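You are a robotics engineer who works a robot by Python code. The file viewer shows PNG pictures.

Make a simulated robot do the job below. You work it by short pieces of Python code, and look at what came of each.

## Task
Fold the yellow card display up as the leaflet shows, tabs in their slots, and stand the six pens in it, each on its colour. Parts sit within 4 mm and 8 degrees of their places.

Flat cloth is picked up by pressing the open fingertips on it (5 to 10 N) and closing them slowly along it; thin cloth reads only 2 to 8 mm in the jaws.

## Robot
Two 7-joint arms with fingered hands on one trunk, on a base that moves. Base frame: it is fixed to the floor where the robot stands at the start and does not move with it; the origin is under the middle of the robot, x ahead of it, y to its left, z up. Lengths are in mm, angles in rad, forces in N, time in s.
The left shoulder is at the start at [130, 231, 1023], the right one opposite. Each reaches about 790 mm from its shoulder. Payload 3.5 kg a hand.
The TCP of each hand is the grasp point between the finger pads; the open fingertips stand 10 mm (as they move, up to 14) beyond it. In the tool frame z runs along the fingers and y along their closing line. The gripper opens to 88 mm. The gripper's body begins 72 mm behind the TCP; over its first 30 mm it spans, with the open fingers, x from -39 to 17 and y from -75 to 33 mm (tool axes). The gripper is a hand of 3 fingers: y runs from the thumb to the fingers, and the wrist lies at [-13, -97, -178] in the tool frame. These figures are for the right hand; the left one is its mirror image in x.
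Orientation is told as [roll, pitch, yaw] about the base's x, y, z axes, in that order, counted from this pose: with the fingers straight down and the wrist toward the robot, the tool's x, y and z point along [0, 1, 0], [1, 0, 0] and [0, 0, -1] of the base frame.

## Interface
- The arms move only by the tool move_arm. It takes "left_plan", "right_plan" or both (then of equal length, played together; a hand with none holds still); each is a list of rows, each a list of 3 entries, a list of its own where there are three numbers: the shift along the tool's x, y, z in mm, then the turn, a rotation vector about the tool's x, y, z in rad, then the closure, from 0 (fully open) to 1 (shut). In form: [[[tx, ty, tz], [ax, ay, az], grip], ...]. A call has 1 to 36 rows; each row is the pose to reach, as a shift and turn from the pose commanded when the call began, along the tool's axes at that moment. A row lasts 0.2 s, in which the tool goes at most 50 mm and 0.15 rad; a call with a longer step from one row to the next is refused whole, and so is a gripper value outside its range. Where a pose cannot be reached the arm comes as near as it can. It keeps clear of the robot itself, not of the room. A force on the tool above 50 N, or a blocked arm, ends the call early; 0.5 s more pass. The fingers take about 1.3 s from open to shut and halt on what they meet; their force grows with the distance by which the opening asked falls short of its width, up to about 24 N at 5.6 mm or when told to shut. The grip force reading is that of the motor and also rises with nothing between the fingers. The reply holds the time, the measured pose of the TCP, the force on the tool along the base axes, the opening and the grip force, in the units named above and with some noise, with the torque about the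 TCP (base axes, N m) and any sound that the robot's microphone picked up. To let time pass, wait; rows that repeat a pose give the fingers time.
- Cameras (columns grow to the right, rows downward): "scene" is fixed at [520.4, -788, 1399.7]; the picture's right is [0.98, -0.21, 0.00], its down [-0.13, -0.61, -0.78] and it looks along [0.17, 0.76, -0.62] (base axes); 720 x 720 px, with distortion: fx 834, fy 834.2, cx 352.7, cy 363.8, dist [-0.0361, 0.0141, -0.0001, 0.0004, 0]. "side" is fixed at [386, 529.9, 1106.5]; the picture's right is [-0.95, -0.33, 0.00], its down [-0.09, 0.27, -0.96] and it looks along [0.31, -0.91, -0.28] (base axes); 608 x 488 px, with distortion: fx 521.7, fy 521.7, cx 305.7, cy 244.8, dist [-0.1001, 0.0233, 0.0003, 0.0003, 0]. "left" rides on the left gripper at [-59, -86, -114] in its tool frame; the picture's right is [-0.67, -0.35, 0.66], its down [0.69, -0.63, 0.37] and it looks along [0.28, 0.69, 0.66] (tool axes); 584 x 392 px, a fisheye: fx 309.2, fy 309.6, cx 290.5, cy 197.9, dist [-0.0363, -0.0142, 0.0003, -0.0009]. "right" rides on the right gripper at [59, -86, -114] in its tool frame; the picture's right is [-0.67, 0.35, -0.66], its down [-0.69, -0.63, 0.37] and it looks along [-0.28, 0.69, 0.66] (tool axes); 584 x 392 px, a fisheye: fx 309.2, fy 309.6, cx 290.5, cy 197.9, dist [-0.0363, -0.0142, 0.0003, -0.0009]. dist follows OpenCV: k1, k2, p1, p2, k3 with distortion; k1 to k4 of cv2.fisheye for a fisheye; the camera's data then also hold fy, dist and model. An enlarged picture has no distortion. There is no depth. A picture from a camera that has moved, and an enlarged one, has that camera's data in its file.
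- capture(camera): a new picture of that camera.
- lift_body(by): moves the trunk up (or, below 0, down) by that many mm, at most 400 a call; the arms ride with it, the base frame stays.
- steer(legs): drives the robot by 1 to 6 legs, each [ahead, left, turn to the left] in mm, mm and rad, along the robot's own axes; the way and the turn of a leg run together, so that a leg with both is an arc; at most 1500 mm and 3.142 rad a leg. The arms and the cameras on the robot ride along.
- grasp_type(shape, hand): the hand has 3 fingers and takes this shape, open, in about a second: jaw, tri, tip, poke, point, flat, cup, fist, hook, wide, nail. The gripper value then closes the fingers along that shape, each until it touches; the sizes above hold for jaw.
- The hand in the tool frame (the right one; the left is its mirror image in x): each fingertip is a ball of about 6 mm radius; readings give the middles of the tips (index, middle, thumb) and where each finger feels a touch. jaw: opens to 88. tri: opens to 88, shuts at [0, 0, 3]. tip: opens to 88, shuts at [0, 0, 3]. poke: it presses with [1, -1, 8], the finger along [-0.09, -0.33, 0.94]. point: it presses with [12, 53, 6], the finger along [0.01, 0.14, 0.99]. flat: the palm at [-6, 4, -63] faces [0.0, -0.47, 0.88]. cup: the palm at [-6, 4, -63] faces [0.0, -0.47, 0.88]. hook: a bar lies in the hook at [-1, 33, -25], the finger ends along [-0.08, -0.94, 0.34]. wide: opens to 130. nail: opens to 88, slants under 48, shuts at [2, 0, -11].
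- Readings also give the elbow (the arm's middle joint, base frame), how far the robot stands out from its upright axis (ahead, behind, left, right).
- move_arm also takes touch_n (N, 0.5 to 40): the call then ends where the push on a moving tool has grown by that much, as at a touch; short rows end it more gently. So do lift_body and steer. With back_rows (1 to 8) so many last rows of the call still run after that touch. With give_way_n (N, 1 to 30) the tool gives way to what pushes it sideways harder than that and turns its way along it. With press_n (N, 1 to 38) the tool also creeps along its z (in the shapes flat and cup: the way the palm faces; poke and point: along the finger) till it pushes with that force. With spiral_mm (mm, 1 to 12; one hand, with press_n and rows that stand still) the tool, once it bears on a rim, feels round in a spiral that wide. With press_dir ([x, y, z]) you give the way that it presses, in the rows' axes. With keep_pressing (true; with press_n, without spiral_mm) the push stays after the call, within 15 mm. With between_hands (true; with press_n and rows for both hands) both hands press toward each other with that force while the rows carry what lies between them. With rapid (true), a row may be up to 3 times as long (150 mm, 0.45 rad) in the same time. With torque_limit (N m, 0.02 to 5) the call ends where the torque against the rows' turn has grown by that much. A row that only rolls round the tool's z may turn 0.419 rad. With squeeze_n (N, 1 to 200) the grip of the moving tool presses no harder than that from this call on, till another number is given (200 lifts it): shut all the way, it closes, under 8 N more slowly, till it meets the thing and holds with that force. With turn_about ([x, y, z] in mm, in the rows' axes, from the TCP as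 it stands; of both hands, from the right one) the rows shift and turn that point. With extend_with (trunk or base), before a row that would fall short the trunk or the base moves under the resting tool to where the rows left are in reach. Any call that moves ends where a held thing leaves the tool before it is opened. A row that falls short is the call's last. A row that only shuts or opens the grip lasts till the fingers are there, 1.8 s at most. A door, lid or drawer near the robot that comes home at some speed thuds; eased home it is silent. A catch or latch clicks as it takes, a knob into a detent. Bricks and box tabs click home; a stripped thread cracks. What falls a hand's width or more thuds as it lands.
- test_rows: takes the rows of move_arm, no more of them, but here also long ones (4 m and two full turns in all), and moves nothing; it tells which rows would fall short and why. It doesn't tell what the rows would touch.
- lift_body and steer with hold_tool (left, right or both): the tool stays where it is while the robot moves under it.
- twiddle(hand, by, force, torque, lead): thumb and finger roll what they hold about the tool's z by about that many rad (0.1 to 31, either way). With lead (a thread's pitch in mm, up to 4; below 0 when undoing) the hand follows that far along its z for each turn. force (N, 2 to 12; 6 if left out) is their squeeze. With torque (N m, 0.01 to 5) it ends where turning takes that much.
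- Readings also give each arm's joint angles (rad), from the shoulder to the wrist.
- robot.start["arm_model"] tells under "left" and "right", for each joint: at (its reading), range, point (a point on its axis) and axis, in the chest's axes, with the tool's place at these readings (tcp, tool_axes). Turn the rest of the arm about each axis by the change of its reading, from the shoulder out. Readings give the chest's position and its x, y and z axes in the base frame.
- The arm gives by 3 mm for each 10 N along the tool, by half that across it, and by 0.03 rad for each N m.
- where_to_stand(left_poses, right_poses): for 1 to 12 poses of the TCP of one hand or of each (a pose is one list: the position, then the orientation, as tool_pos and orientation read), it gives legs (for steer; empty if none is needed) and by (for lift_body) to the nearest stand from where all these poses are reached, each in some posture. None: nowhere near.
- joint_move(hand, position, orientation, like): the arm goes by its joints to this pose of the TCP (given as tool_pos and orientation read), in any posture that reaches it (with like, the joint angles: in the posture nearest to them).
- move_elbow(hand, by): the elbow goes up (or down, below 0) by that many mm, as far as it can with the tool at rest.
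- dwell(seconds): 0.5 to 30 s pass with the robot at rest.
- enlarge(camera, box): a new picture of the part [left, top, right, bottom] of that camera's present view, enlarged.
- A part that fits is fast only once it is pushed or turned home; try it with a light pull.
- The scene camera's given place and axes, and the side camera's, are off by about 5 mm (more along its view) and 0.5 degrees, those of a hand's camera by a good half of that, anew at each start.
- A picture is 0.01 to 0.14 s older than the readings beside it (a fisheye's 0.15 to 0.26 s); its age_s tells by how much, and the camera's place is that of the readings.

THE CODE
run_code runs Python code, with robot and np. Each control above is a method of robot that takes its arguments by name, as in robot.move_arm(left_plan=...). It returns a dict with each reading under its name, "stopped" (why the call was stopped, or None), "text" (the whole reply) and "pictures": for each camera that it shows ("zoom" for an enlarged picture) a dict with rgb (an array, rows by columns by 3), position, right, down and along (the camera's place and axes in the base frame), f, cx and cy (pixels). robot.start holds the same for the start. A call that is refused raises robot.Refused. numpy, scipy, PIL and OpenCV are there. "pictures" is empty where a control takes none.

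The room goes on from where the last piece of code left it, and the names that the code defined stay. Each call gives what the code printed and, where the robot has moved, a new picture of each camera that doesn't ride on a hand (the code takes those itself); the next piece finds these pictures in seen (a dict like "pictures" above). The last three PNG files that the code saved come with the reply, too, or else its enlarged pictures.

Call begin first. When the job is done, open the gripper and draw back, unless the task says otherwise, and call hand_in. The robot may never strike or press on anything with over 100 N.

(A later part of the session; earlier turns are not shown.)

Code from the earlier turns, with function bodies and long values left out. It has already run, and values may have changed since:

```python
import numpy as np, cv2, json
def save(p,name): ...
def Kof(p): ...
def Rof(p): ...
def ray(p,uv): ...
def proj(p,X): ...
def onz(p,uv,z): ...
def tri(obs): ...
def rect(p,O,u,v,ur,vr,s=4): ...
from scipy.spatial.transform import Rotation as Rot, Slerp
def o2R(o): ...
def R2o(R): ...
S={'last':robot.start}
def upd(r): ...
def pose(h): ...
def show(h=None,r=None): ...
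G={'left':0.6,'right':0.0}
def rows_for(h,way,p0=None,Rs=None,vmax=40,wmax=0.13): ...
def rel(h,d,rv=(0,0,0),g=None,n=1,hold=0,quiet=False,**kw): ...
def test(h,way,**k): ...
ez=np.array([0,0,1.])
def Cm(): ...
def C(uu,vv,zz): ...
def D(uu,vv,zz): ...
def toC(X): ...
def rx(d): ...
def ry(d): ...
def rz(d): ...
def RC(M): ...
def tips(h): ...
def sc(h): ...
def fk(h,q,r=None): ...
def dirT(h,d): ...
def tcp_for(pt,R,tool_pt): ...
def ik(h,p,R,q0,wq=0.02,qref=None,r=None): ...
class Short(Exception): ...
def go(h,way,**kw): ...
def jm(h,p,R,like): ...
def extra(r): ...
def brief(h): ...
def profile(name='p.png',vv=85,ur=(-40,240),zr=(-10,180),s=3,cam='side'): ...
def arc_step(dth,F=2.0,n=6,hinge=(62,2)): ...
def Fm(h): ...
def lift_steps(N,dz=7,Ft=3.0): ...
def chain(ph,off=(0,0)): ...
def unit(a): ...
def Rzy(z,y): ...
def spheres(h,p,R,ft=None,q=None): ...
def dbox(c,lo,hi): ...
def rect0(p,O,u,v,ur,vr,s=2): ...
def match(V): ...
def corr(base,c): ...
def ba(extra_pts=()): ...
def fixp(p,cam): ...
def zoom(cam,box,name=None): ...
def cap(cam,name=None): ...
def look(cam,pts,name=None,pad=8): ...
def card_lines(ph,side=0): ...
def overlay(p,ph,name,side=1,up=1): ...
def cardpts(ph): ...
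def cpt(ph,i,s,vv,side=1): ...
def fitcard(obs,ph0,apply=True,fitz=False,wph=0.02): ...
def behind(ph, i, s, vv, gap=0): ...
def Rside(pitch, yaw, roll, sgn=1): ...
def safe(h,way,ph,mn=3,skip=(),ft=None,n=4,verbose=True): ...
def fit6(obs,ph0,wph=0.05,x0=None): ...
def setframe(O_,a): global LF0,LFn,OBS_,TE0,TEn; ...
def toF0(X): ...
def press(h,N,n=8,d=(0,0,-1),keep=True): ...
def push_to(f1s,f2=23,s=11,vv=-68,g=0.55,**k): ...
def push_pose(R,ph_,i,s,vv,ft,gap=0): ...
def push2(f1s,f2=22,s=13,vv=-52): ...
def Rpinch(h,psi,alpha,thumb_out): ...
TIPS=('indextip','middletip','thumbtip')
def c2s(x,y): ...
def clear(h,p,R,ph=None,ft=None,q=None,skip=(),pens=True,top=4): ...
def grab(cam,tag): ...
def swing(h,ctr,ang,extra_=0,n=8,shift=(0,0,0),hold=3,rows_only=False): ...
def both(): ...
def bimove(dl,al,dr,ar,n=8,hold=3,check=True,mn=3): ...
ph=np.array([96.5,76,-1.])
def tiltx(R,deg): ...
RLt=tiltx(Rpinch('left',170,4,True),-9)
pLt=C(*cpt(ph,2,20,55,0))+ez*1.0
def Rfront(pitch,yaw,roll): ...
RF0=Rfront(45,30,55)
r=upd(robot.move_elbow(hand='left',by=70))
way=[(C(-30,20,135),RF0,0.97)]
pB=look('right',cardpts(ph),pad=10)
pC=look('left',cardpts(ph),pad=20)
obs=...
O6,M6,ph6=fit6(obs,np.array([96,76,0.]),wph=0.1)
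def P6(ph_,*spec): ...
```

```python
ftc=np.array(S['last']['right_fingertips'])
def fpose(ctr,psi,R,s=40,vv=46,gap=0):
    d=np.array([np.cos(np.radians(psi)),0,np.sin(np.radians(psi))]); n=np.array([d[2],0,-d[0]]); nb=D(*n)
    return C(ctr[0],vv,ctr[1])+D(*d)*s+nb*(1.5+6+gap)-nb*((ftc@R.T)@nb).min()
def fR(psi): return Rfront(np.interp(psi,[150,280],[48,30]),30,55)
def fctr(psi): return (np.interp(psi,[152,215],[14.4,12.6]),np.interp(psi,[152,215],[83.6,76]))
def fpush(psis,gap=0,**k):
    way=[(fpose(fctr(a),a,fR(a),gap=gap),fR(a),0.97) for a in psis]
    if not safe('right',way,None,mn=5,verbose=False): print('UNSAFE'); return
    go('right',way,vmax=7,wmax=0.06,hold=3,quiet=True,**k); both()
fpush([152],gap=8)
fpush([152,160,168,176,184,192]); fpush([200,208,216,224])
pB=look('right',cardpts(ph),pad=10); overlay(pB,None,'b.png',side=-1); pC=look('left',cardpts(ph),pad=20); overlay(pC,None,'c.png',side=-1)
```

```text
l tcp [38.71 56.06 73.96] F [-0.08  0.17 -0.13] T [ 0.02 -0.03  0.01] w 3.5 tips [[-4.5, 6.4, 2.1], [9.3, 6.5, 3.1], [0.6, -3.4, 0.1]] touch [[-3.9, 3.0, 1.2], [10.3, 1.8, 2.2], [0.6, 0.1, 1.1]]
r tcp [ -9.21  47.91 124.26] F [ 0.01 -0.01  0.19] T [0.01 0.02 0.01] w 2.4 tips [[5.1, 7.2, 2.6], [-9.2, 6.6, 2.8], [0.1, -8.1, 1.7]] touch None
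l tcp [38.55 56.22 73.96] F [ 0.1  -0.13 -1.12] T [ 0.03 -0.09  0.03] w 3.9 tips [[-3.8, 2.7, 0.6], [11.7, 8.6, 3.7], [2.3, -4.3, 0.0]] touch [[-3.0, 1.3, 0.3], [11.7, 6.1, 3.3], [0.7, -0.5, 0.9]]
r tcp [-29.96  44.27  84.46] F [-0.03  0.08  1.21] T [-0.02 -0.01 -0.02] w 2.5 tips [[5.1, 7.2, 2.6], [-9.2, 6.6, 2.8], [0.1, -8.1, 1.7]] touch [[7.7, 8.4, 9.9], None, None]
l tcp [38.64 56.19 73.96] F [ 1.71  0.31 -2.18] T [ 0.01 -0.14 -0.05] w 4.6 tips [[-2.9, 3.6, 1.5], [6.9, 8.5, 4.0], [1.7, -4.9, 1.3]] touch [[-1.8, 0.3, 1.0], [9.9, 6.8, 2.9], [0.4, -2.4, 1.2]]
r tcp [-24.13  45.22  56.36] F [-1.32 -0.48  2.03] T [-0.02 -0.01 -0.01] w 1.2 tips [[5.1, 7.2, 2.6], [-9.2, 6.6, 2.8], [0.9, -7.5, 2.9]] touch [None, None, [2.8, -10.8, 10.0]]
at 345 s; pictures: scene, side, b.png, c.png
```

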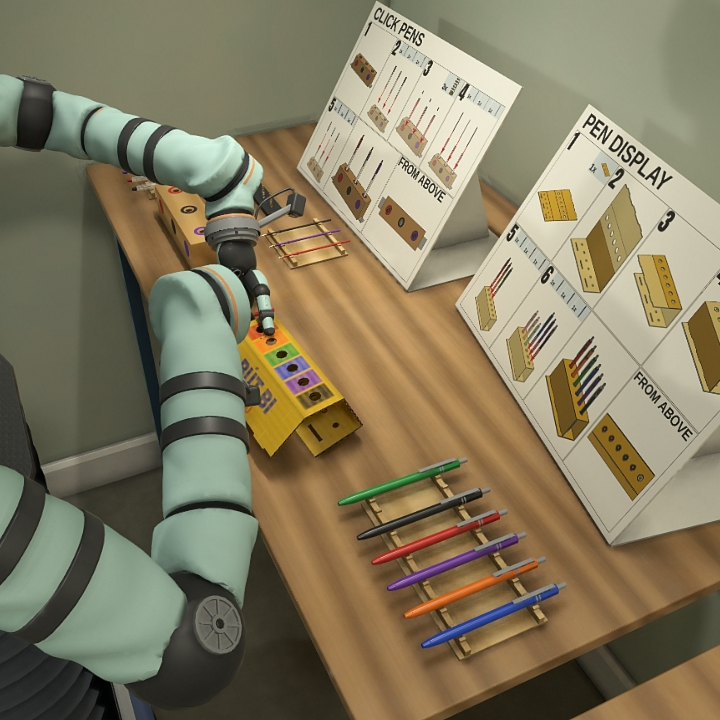

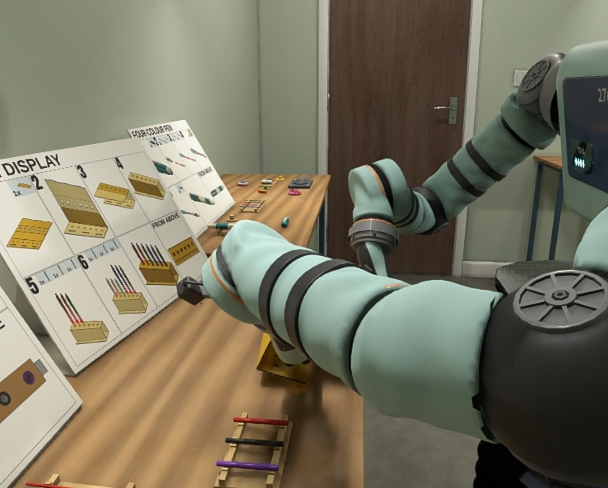

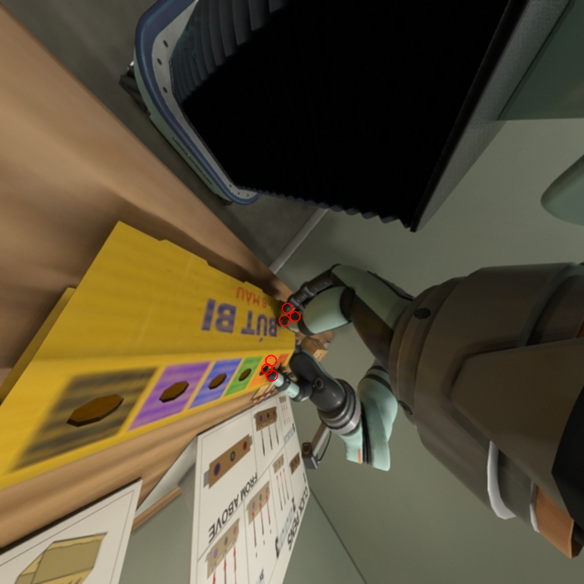

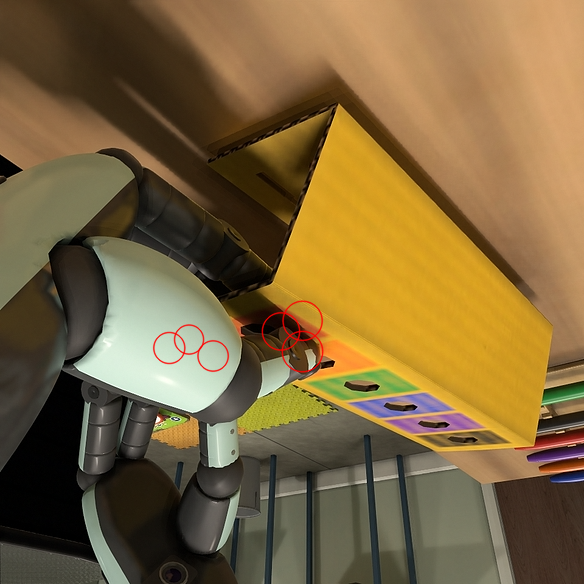

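```python
pA=zoom('scene',[225,320,375,470],'a.png')
```

```text
at 345 s; pictures: a.png
```

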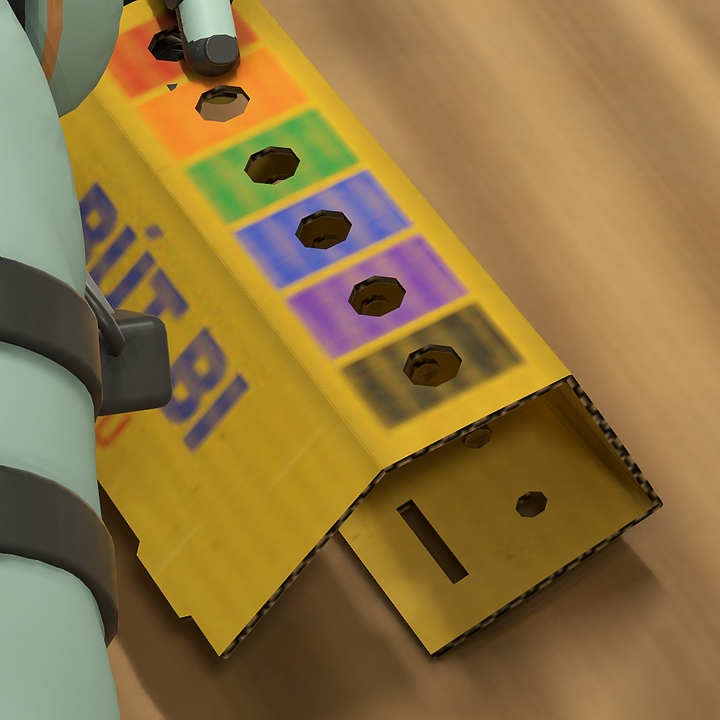

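```python
obs=[(pA,(0,0,-85,1),(432,654)),(pA,(1,0,-85,-1),(661,504)),(pA,(2,0,-85,-1),(570,375)),(pA,(3,0,-85,-1),(383,469)),(pA,(3,54.5,-85,-1),(222,656)),(pA,(2,23,-65,-1),(433,365)),(pA,(2,23,39,-1),(222,103)),(pA,(0,39,-65,1),(531,504)),
(pC,(1,0,85,-1),(339,103)),(pC,(2,0,85,-1),(274,285)),(pC,(2,0,-85,-1),(535,446)),(pC,(1,0,-85,-1),(553,328)),(pC,(0,0,85,1),(209,162))]
O6,M6,ph6=fit6(obs,np.array([96,72,35.]),wph=0.02)
def rep6():
    for vv in (85,45,-85): print(vv,'near',P6(ph6,0,0,vv,-1),'cr1',P6(ph6,1,0,vv,0),'cr3',P6(ph6,3,0,vv,0),'tab',P6(ph6,3,57,vv,0))
    print('pinch in card',(pose('left')[0]-O6)@M6,'chain',chain(ph6).round(1).tolist())
rep6()
```

```text
O [22.7   1.59  3.6 ] pitch,roll,yaw [-18.2    2.15  18.54] ph [96.51 72.85 35.79] res [1.12 0.45 0.44 0.58 0.73 0.24 0.88 0.62 1.07 0.06 2.09 2.92 0.51]
crease1 ends [79.09 87.5  26.14] [ 84.09 -82.31  19.75]
85 near [20.19 86.49  6.79] cr1 [78.7  87.44 27.33] cr3 [ 9.77 83.73 72.12] tab [-31.71  83.98  33.02]
45 near [21.37 46.54  5.29] cr1 [79.88 47.49 25.83] cr3 [10.95 43.77 70.62] tab [-30.53  44.02  31.52]
-85 near [ 25.2  -83.31   0.41] cr1 [ 83.7  -82.36  20.94] cr3 [ 14.77 -86.08  65.73] tab [-26.7  -85.83  26.63]
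pinch in card [37.99 56.71 59.38] chain [[0.0, 1.2], [62.0, 1.2], [55.6, 56.9], [10.4, 65.4], [-38.9, 42.2]]
at 345 s; pictures: none, as the robot has not moved
```

```python
bimove((0,9),-6,(-1,13),0,n=5)
def fR(psi): return Rfront(np.interp(psi,[150,224,280],[48,37.7,35]),30,55)
def fctr(psi): return (11.0,82.0)
fpush([226,234,242,250])
pA=zoom('scene',[225,320,375,470],'a.png'); pC=look('left',cardpts(ph),pad=20); overlay(pC,None,'c.png',side=-1)
```

```text
left [ 1.    0.89 -0.98  1.65  2.32 -1.29  2.94] 0.0 [('index/kit', 40.0), ('palm/kit', 48.0), ('middle/kit', 52.0)]
right [ 0.79  0.51 -0.82  2.07  1.42 -1.5  -1.3 ] 0.0 [('indextip/table', 55.0), ('index/table', 60.0), ('thumbtip/table', 64.0)]
l tcp [37.59 54.1  81.96] F [ 1.41  0.07 -1.86] T [ 0.03 -0.14  0.  ] w 4.6 tips [[-4.2, 3.3, 2.0], [9.0, 8.0, 2.8], [-0.8, -4.2, 0.5]] touch [[-3.0, 0.9, 0.6], [10.5, 7.0, 3.0], [-1.8, -1.6, 1.1]]
r tcp [-24.24  45.56  69.56] F [-1.24 -0.08  2.03] T [-0.    0.06  0.01] w 2.6 tips [[5.4, 7.1, 4.0], [-9.2, 6.6, 2.8], [0.0, -7.7, 1.1]] touch [[7.6, 7.7, 10.1], None, None]
l tcp [37.68 54.39 82.46] F [ 1.53  0.38 -1.12] T [ 0.01 -0.06 -0.02] w 1.9 tips [[-5.6, 6.4, 2.7], [10.4, 5.3, 3.3], [-4.2, -3.7, 1.2]] touch [[-6.0, 3.2, 2.0], [10.3, 1.9, 1.8], [-3.5, 1.4, 1.3]]
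r tcp [-15.78  45.2   48.96] F [-1.47 -0.55  0.9 ] T [0.01 0.03 0.  ] w 1.8 tips [[4.9, 7.8, 2.5], [-9.2, 6.6, 2.8], [0.8, -8.4, 2.7]] touch [None, None, [3.8, -11.3, 10.7]]
at 349 s; pictures: scene, side, a.png, c.png
```

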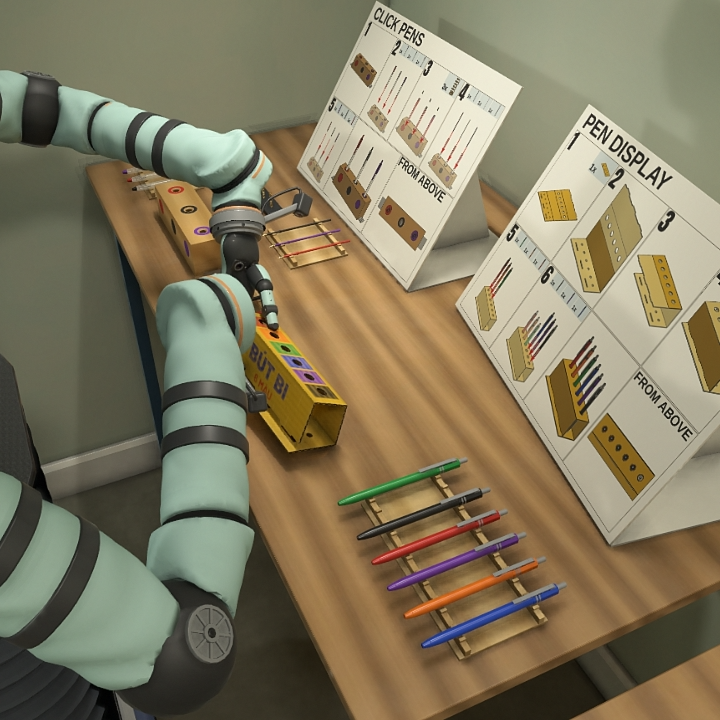

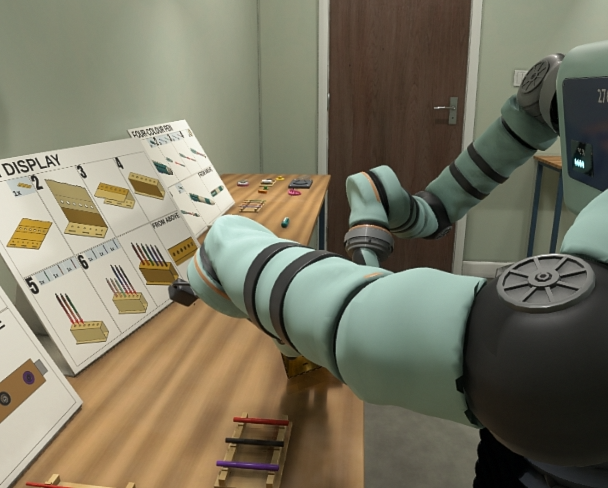

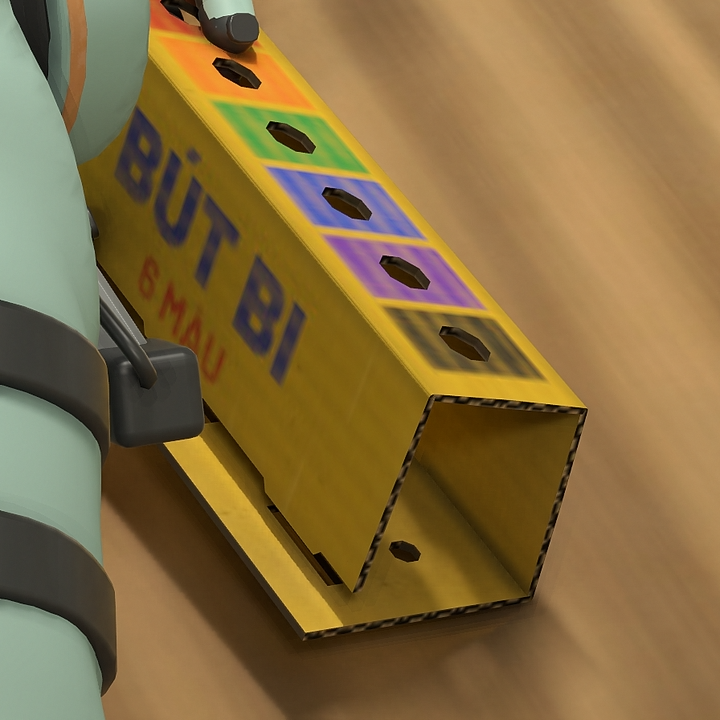

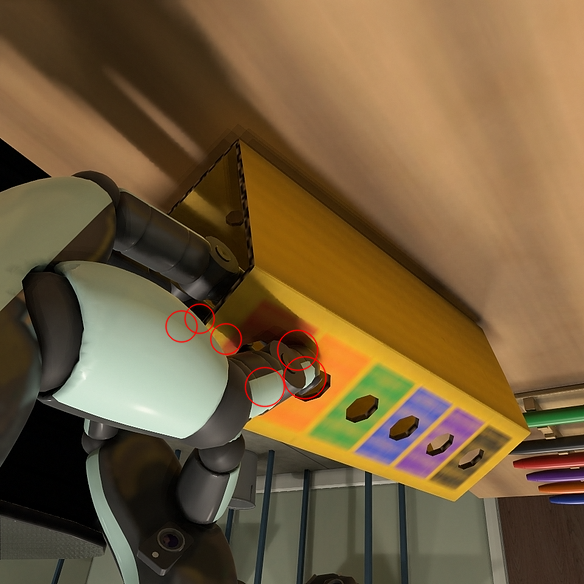

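```python
obs=[(pA,(0,0,-85,1),(304,633)),(pA,(1,0,-85,-1),(531,600)),(pA,(2,0,-85,-1),(587,408)),(pA,(3,0,-85,-1),(429,395)),(pA,(3,54.5,-85,-1),(352,590)),(pA,(2,23,-65,-1),(464,343)),(pA,(2,23,39,-1),(237,72)),(pA,(0,39,-65,1),(405,551)),
(pC,(1,0,85,-1),(241,139)),(pC,(2,0,85,-1),(255,266)),(pC,(2,0,-85,-1),(529,434)),(pC,(3,0,-85,-1),(455,501)),(pC,(2,23,13,-1),(362,409))]
O6,M6,ph6=fit6(obs,np.array([96,72,85.]),wph=0.02); rep6(); print('tab in card',cpt(ph6,3,57,0,0))
```

```text
O [-12.04   1.29  29.63] pitch,roll,yaw [20.68  4.53 20.92] ph [ 97.76  69.7  103.7 ] res [0.26 0.09 0.79 0.68 0.5  0.58 1.78 0.87 0.73 0.53 3.74 2.16 1.84]
crease1 ends [39.69 91.65 14.5 ] [ 51.7  -77.4    1.09]
85 near [-18.05  85.81  36.33] cr1 [40.13 91.59 15.67] cr3 [14.69 83.47 95.21] tab [-4.61 86.35 41.65]
45 near [-15.22  46.04  33.18] cr1 [42.96 51.81 12.51] cr3 [17.52 43.69 92.05] tab [-1.79 46.57 38.5 ]
-85 near [ -6.04 -83.23  22.92] cr1 [ 52.15 -77.46   2.26] cr3 [ 26.71 -85.57  81.8 ] tab [  7.4  -82.7   28.24]
pinch in card [32.7  53.45 64.47] chain [[0.0, 1.2], [62.0, 1.2], [54.4, 56.7], [9.5, 66.7], [10.6, 12.2]]
tab in card [10.69  0.    9.74]
at 349 s; pictures: none, as the robot has not moved
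```

```python
pl0,Rl0=pose('left'); pin_c=(pl0-O6)@M6; Rl_c=M6.T@Rl0
a=np.radians(20.0); Mt=rz(20.0); Ot=pl0-Mt@pin_c; setframe(Ot,a)
def both_to(pl_,Rl_,pr_,Rr_,n=8,hold=3,**kw):
    plan={}
    for h,p_,R_ in(('left',pl_,Rl_),('right',pr_,Rr_)):
        p0,Rs=pose(h); rv=Rot.from_matrix(Rs.T@R_).as_rotvec(); d=Rs.T@(p_-p0)
        rows=[[(d*i/n).tolist(),(rv*i/n).tolist(),G[h]] for i in range(1,n+1)]; plan[h+'_plan']=rows+[rows[-1]]*hold
    r=upd(robot.move_arm(**plan,**kw)); extra(r); both(); return r
lift=10
pl1=C(*pin_c)+ez*lift; Rl1=Cm()@Rl_c
Rr1=Rfront(35,27,55); ch=chain(ph6); pr1=fpose((ch[3][0],ch[3][1]+lift),269,Rr1,s=38)
print(toC(pl0),toC(pl1),toC(pose('right')[0]),toC(pr1))
for h,p_,R_ in(('left',pl1-ez*lift,Rl1),('right',pr1-ez*lift,Rr1)):
    q,e,ea,_=ik(h,p_,R_,np.array(S['last'][h+'_joint angles'])); print(h,q,round(e,1),clear(h,p_,R_,ph6,q=q,top=6,skip=TIPS))
both_to(pl1,Rl1,pr1,Rr1,n=12)
pA=zoom('scene',[225,320,375,470],'a.png'); pC=look('left',cardpts(ph),pad=20); overlay(pC,None,'c.png',side=-1)
```

```text
[32.7  53.45 82.46] [32.7  53.45 74.47] [-21.19  47.21  48.96] [-5.18 46.   38.98]
left [ 0.85  0.9  -0.91  1.8   1.93 -1.05  2.73] 0.0 [('index/p2', -4.0), ('middle/p2', -3.0), ('middle/p3', 3.0), ('thumb/p2', 5.0), ('index/p1', 7.0), ('thumb/p1', 16.0)]
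right [ 0.71  0.47 -0.81  1.93  1.33 -1.37 -1.53] 0.0 [('thumb/p3', 8.0), ('indextip/table', 14.0), ('thumb/p2', 18.0), ('index/table', 19.0), ('middle/p3', 21.0), ('index/p3', 24.0)]
l tcp [33.21 54.86 75.66] F [1.46 0.28 0.14] T [-0.02  0.02  0.08] w 2.1 tips [[-5.6, 6.4, 2.7], [10.2, 6.1, 2.6], [-0.8, -3.0, 0.6]] touch [[-5.2, 3.0, 2.1], [9.7, 2.4, 1.8], [-0.9, 0.1, 1.1]]
r tcp [-3.92 46.99 40.16] F [-1.73 -0.23 -0.49] T [0.04 0.03 0.01] w 3.4 tips [[4.9, 7.8, 2.5], [-9.2, 6.6, 2.8], [-0.1, -8.3, 2.4]] touch [None, None, [-3.0, -9.8, 9.9]]
at 352 s; pictures: scene, side, a.png, c.png
```

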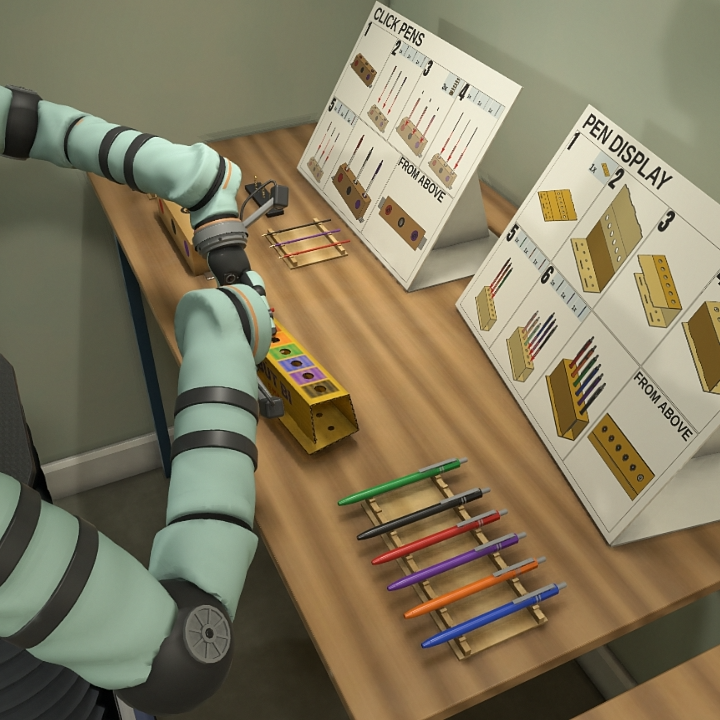

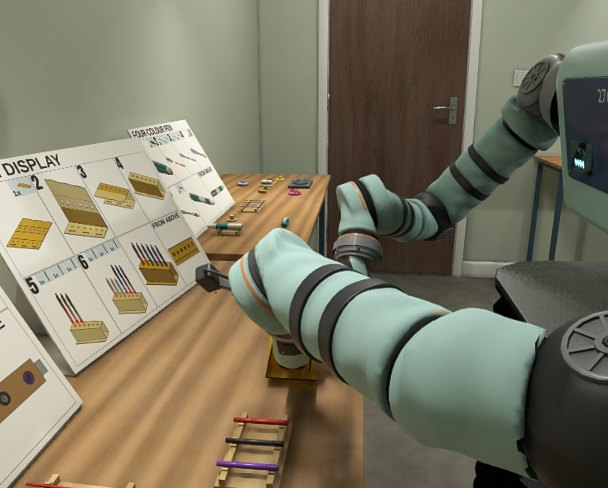

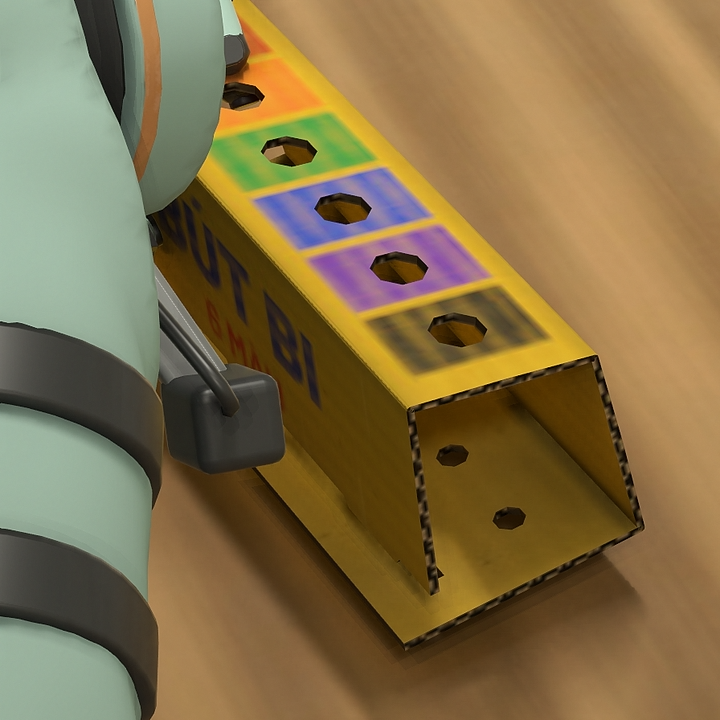

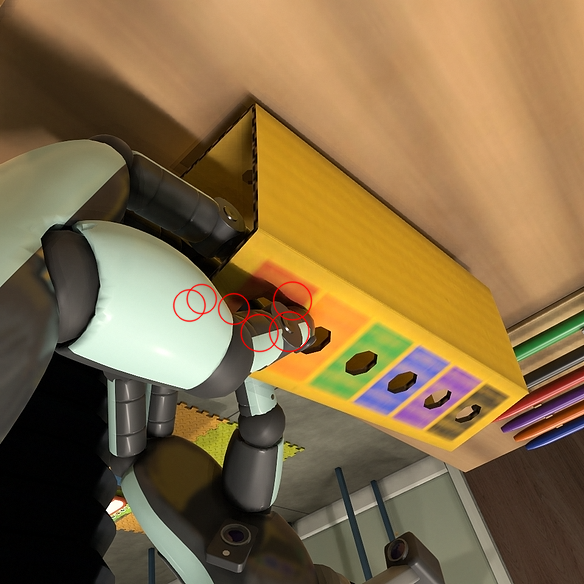

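```python
obs=[(pA,(0,0,-85,1),(405,643)),(pA,(1,0,-85,-1),(643,528)),(pA,(2,0,-85,-1),(597,355)),(pA,(3,0,-85,-1),(407,409)),(pA,(3,54.5,-85,-1),(432,596)),(pA,(2,23,-65,-1),(457,330)),(pA,(2,23,13,-1),(289,151)),(pA,(0,39,-65,1),(509,518)),(pA,(0,39,-39,1),(452,455)),
(pC,(1,0,85,-1),(256,103)),(pC,(2,0,85,-1),(258,228)),(pC,(2,0,-85,-1),(528,391)),(pC,(3,0,-85,-1),(452,451)),(pC,(2,23,13,-1),(361,364))]
O6,M6,ph6=fit6(obs,np.array([96,72,100.]),wph=0.02); rep6(); print('tab in card',cpt(ph6,3,57,0,0))
```

```text
O [ 3.44 -2.79 11.18] pitch,roll,yaw [-2.94 -1.45 20.11] ph [ 98.2   69.2  102.92] res [0.34 0.77 0.18 0.32 0.16 0.29 0.63 0.26 0.39 0.8  0.53 0.76 0.26 0.81]
crease1 ends [65.19 82.39 12.2 ] [ 65.52 -87.56  16.51]
85 near [ 3.27 82.18  9.02] cr1 [65.12 82.42 13.45] cr3 [ 8.96 83.9  76.09] tab [12.2  82.46 19.2 ]
45 near [ 3.35 42.2  10.04] cr1 [65.2  42.43 14.46] cr3 [ 9.03 43.91 77.11] tab [12.27 42.47 20.22]
-85 near [  3.6  -87.76  13.33] cr1 [ 65.46 -87.53  17.76] cr3 [  9.29 -86.05  80.41] tab [ 12.53 -87.49  23.52]
pinch in card [33.23 55.94 64.3 ] chain [[0.0, 1.2], [62.0, 1.2], [54.0, 56.7], [9.1, 66.7], [9.4, 12.2]]
tab in card [9.44 0.   9.71]
at 352 s; pictures: none, as the robot has not moved
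```

```python
bimove((0,-6),0,(0,-5),0,n=4,check=False)
bimove((0,-5),0,(0,-3),0,n=4,check=False)
pA=zoom('scene',[265,380,365,480],'a.png'); pC=look('left',cardpts(ph),pad=20); overlay(pC,None,'c.png',side=-1)
```

```text
l tcp [33.61 55.36 69.86] F [1.66 0.1  0.63] T [0.03 0.02 0.01] w 2.1 tips [[-5.0, 4.6, 2.5], [10.2, 6.1, 2.6], [0.5, -3.4, 1.5]] touch [[-5.6, 1.9, 2.3], [9.7, 2.8, 1.1], [0.0, 0.6, 1.3]]
r tcp [-3.45 45.65 34.76] F [-1.57 -0.09 -0.79] T [0.   0.01 0.04] w 3.4 tips [[4.9, 7.8, 2.5], [-9.2, 6.6, 2.8], [-0.1, -8.3, 2.4]] touch [None, None, [-5.4, -8.5, 8.9]]
l tcp [33.2  55.4  64.56] F [ 1.01 -0.26  0.92] T [ 0.03 -0.03  0.02] w 2.2 tips [[-5.5, 5.4, 1.1], [10.2, 6.1, 2.6], [-0.1, -4.1, 1.2]] touch [[-4.9, 1.8, 1.9], [10.5, 3.5, 1.5], [0.1, 0.1, 0.9]]
r tcp [-4.57 47.54 31.76] F [-1.45  0.45 -0.38] T [ 0.03 -0.01  0.02] w 3.5 tips [[4.9, 7.8, 2.5], [-9.2, 6.6, 2.8], [-0.5, -7.6, 1.7]] touch [None, None, [-4.9, -9.5, 8.7]]
at 355 s; pictures: scene, side, a.png, c.png
```

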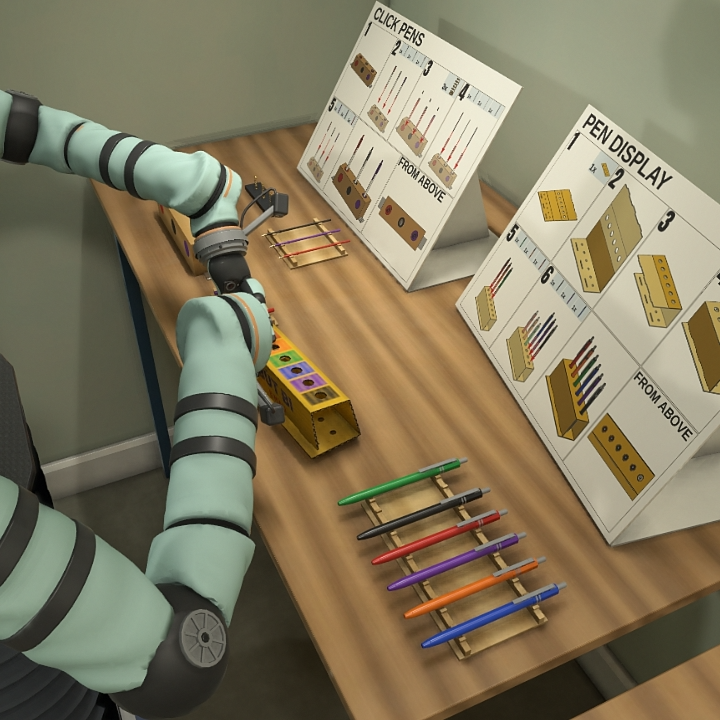

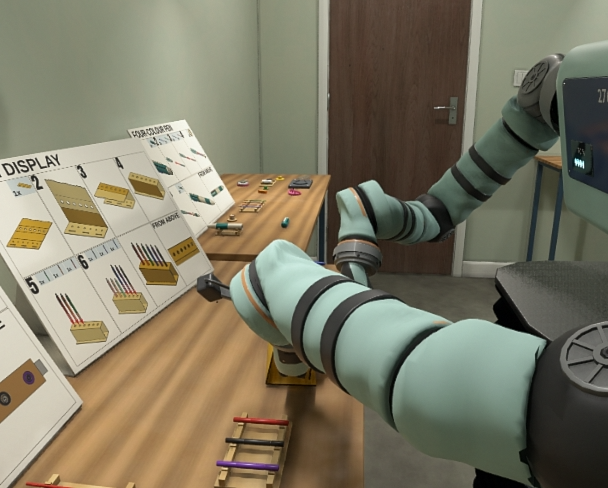

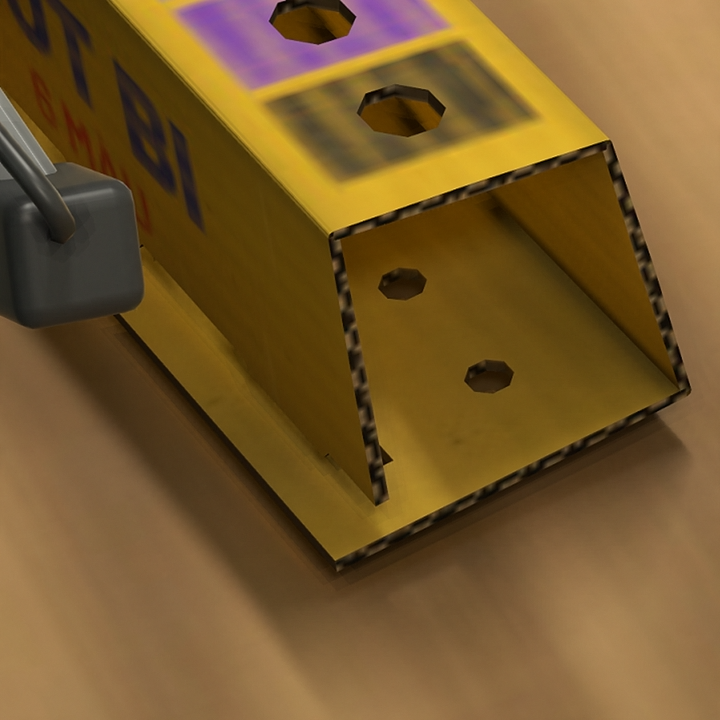

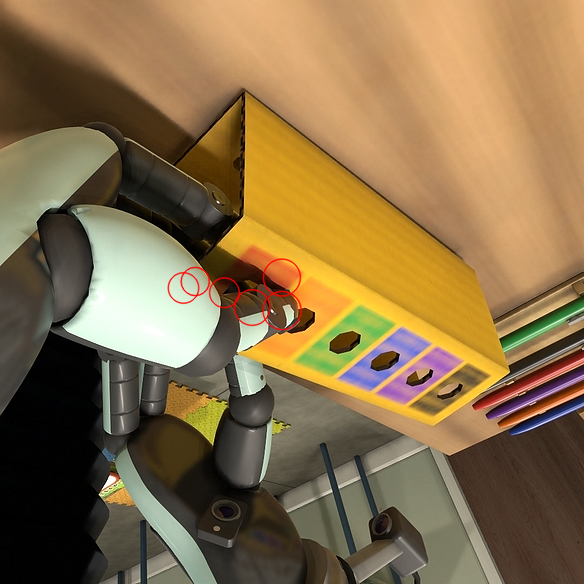

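```python
obs=[(pA,(0,0,-85,1),(336,562)),(pA,(1,0,-85,-1),(690,392)),(pA,(2,0,-85,-1),(610,140)),(pA,(3,0,-85,-1),(330,235)),(pA,(3,54.5,-85,-1),(377,505)),(pA,(2,23,-65,-1),(401,110)),(pA,(0,39,-65,1),(489,376)),(pA,(0,39,-39,1),(402,284)),
(pC,(1,0,85,-1),(246,90)),(pC,(2,0,85,-1),(243,216)),(pC,(2,0,-85,-1),(511,372)),(pC,(3,0,-85,-1),(433,427)),(pC,(2,23,13,-1),(344,342))]
O6,M6,ph6=fit6(obs,np.array([96,72,100.]),wph=0.02); rep6(); print('tab in card',cpt(ph6,3,57,0,0))
rel('left',D(1,0,-2),rv=D(np.radians(3),np.radians(-4),0),n=5,hold=3,quiet=True); both()
pA=zoom('scene',[265,380,365,480],'a.png'); pC=look('left',cardpts(ph),pad=20); overlay(pC,None,'c.png',side=-1)
```

```text
O [ 3.93 -3.85  3.65] pitch,roll,yaw [-1.87 -2.29 21.33] ph [101.8   68.85 103.4 ] res [0.27 0.58 1.03 1.05 0.12 0.8  0.42 0.79 0.52 0.59 1.71 2.13 1.39]
crease1 ends [63.9  82.58  2.27] [ 67.85 -87.23   9.07]
85 near [ 1.95 81.06  0.25] cr1 [63.86 82.63  3.52] cr3 [ 4.97 83.68 63.88] tab [10.9  81.55  7.23]
45 near [ 2.88 41.1   1.85] cr1 [64.79 42.68  5.12] cr3 [ 5.91 43.72 65.48] tab [11.83 41.59  8.82]
-85 near [  5.91 -88.76   7.04] cr1 [ 67.81 -87.19  10.32] cr3 [  8.93 -86.14  70.67] tab [ 14.86 -88.27  14.02]
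pinch in card [32.69 56.07 62.17] chain [[0.0, 1.2], [62.0, 1.2], [50.6, 56.1], [5.2, 63.5], [9.0, 9.2]]
tab in card [9.18 0.   6.69]
l tcp [34.9  55.42 62.16] F [ 1.05 -0.69  0.87] T [-0.   -0.01  0.03] w 2.2 tips [[-5.5, 5.4, 1.1], [10.2, 6.1, 2.6], [0.8, -3.3, 0.5]] touch [[-5.2, 1.9, 1.5], [10.0, 3.2, 2.1], [0.3, 0.5, 1.0]]
r tcp [-4.48 47.51 31.76] F [-1.1   0.21 -0.54] T [-0.01 -0.01  0.  ] w 3.1 tips [[4.9, 7.8, 2.5], [-9.2, 6.6, 2.8], [0.5, -7.4, 2.8]] touch [None, None, [-4.7, -9.2, 8.8]]
at 357 s; pictures: scene, side, a.png, c.png
```

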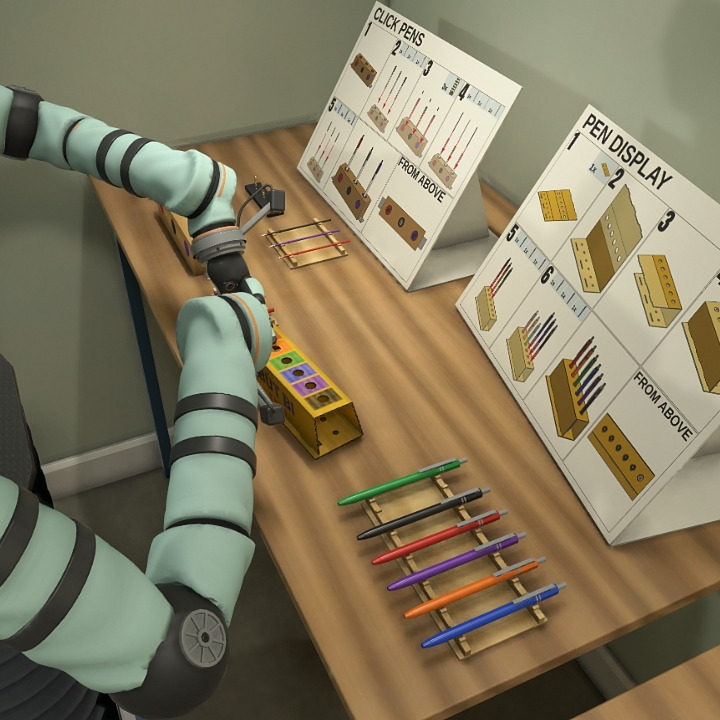

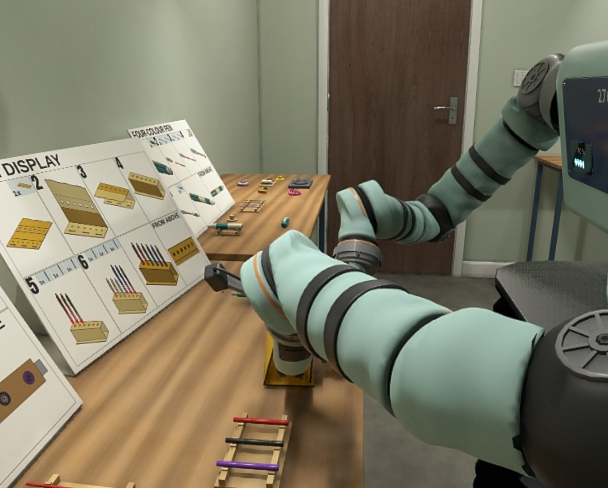

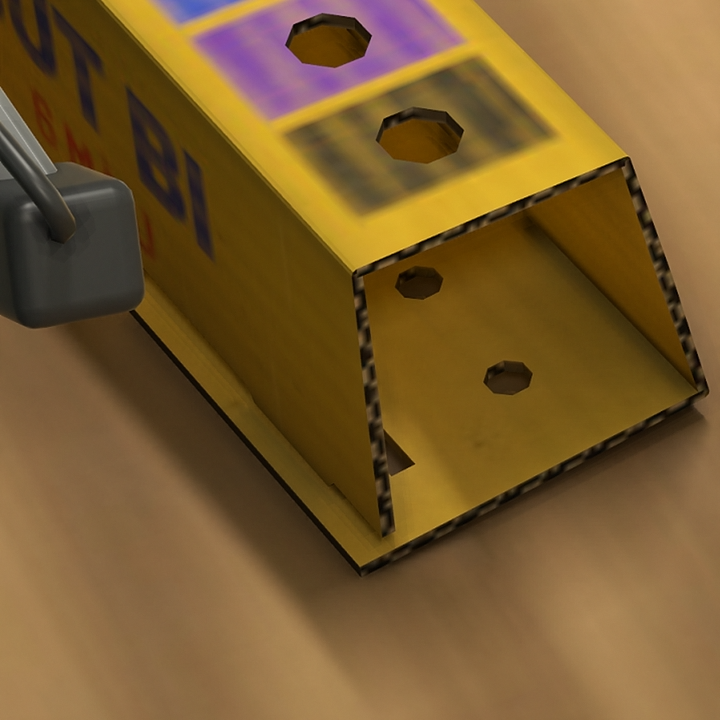

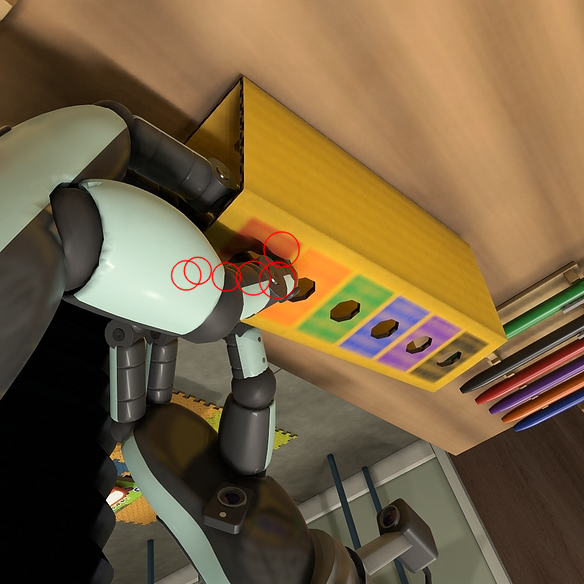

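```python
rel('left',D(0,0,3),rv=D(np.radians(1),np.radians(6),0),n=4,hold=2,quiet=True); both()
rel('left',D(0,0,-2.5),rv=D(0,np.radians(12),0),n=6,hold=3,quiet=True); both()
pA=zoom('scene',[265,380,365,480],'a.png'); pC=look('left',cardpts(ph),pad=20); overlay(pC,None,'c.png',side=-1)
```

```text
l tcp [35.1  55.67 64.86] F [ 0.89  0.39 -0.48] T [-0.02 -0.02  0.02] w 2.3 tips [[-5.6, 4.0, 1.8], [10.3, 7.5, 2.8], [0.7, -2.7, 1.2]] touch [[-5.2, 2.6, 1.4], [11.6, 3.9, 2.8], [0.4, 0.6, 0.9]]
r tcp [-4.48 47.51 31.96] F [-0.99  0.19  0.24] T [ 0.01 -0.05  0.04] w 4.4 tips [[4.9, 7.8, 2.5], [-9.2, 6.6, 2.8], [0.3, -8.1, 2.2]] touch [None, None, [-5.0, -9.1, 8.7]]
l tcp [34.26 54.8  63.86] F [1.43 0.68 0.32] T [ 0.01 -0.03  0.01] w 2.4 tips [[-4.9, 3.0, 2.4], [7.3, 8.1, 3.7], [0.6, -4.5, 1.3]] touch [[-3.9, -0.2, 1.5], [7.8, 5.1, 3.5], [0.4, -1.6, 1.7]]
r tcp [-4.64 47.36 31.76] F [-1.42 -0.73 -0.29] T [-0.02  0.04  0.  ] w 4.3 tips [[4.9, 7.8, 2.5], [-9.2, 6.6, 2.8], [0.3, -8.1, 2.2]] touch [None, None, [-4.7, -9.9, 8.7]]
at 361 s; pictures: scene, side, a.png, c.png
```

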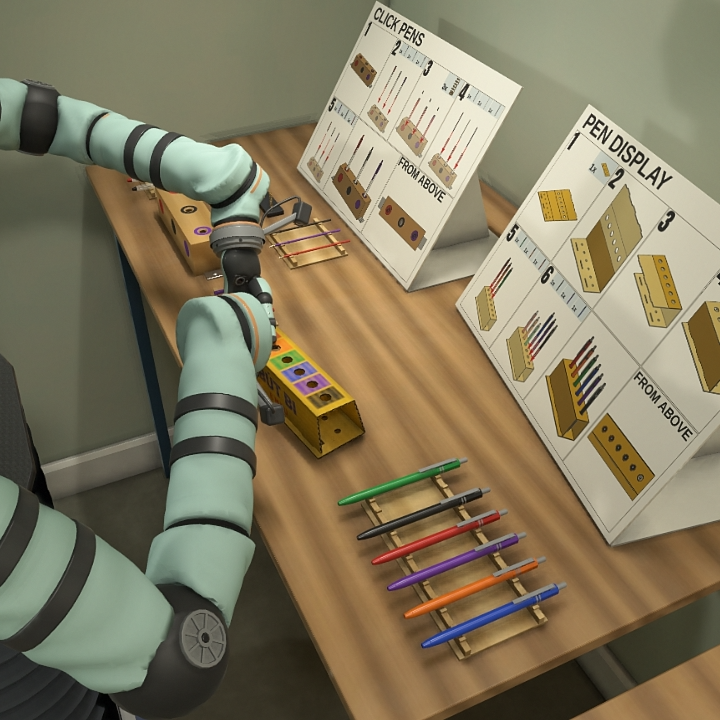

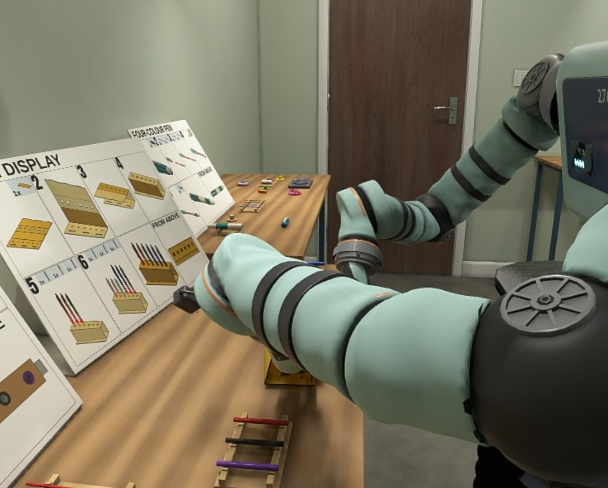

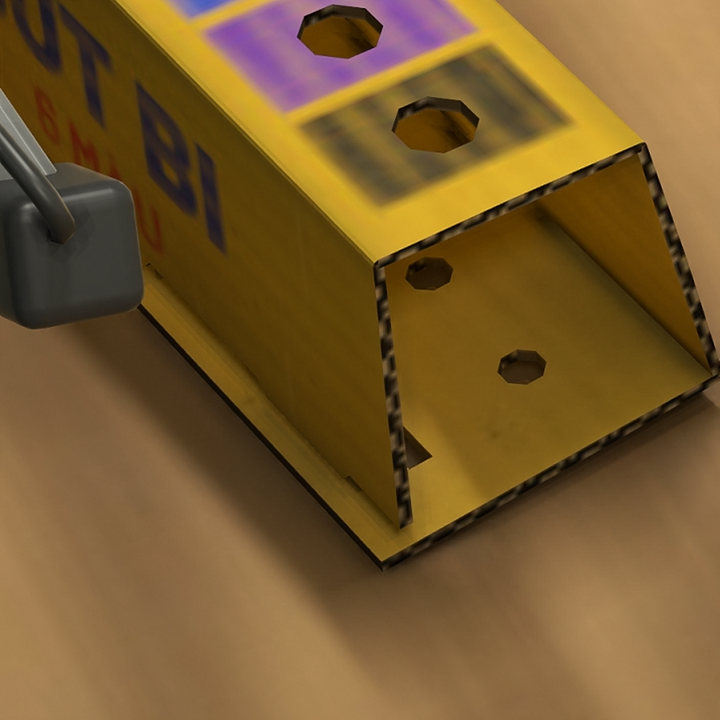

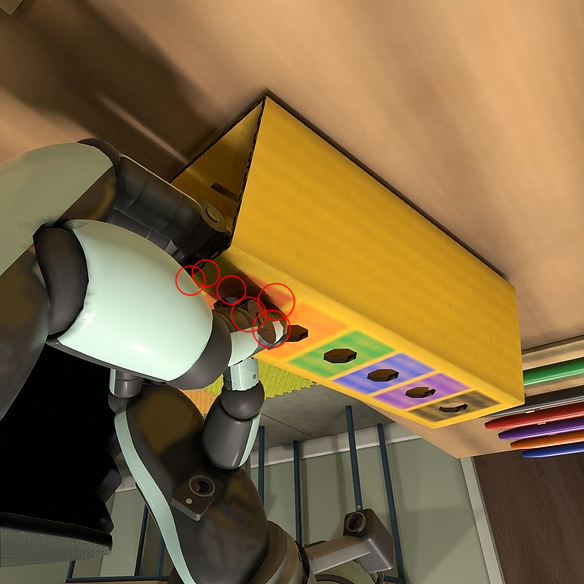

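```python
rel('right',D(-8,0,1),n=4,hold=1,quiet=True); rel('right',D(-12,0,5),n=4,hold=1,quiet=True); rel('right',D(-14,0,10),n=4,hold=2,quiet=True); both()
rel('left',D(0,0,0),rv=D(np.radians(-3),np.radians(-10),0),n=5,hold=1,quiet=True)
for g in (0.93,0.85,0.74): rel('left',(0,0,0),g=g,n=1,hold=2,quiet=True)
both()
zl=pose('left')[1][:,2]; rel('left',-zl*52,n=7,hold=2,quiet=True); both()
rel('right',D(-25,0,20),n=3,hold=2,quiet=True)
pA=zoom('scene',[225,330,375,480],'a.png'); pC=look('left',cardpts(ph),pad=10); overlay(pC,None,'c.png',side=-1)
```

```text
l tcp [33.87 54.62 63.86] F [ 0.14 -0.19  0.82] T [-0.01  0.01 -0.02] w 2.1 tips [[-5.1, 3.9, 2.1], [9.0, 7.0, 2.9], [-0.7, -3.9, 0.9]] touch [[-5.2, 0.4, 2.0], [9.5, 3.4, 3.3], [-0.2, -1.3, 2.1]]
r tcp [-36.68  46.14  46.66] F [-0.09 -0.02  0.33] T [ 0.01 -0.01  0.02] w 2.2 tips [[4.9, 7.8, 2.5], [-9.2, 6.6, 2.8], [1.9, -8.1, 3.5]] touch None
l tcp [33.74 54.56 64.16] F [ 0.07  0.37 -0.15] T [-0.03  0.    0.01] w 23.4 tips [[-5.4, 17.8, 3.0], [8.9, 16.6, 3.2], [0.0, -18.1, 1.9]] touch None
r tcp [-37.33  45.53  46.76] F [-0.24  0.    0.05] T [ 0.04  0.02 -0.03] w 2.2 tips [[4.9, 7.8, 2.5], [-9.2, 6.6, 2.8], [1.9, -8.1, 3.5]] touch None
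l tcp [ 38.73 107.45  70.66] F [-0.33  0.12  0.23] T [ 0.01  0.02 -0.02] w 23.5 tips [[-5.4, 17.8, 3.0], [8.9, 16.6, 3.2], [0.0, -18.1, 1.9]] touch None
r tcp [-37.3   45.62  46.76] F [0.29 0.12 0.44] T [ 0.02 -0.02 -0.02] w 2.2 tips [[4.9, 7.8, 2.5], [-9.2, 6.6, 2.8], [1.9, -8.1, 3.5]] touch None
at 372 s; pictures: scene, side, a.png, c.png
```

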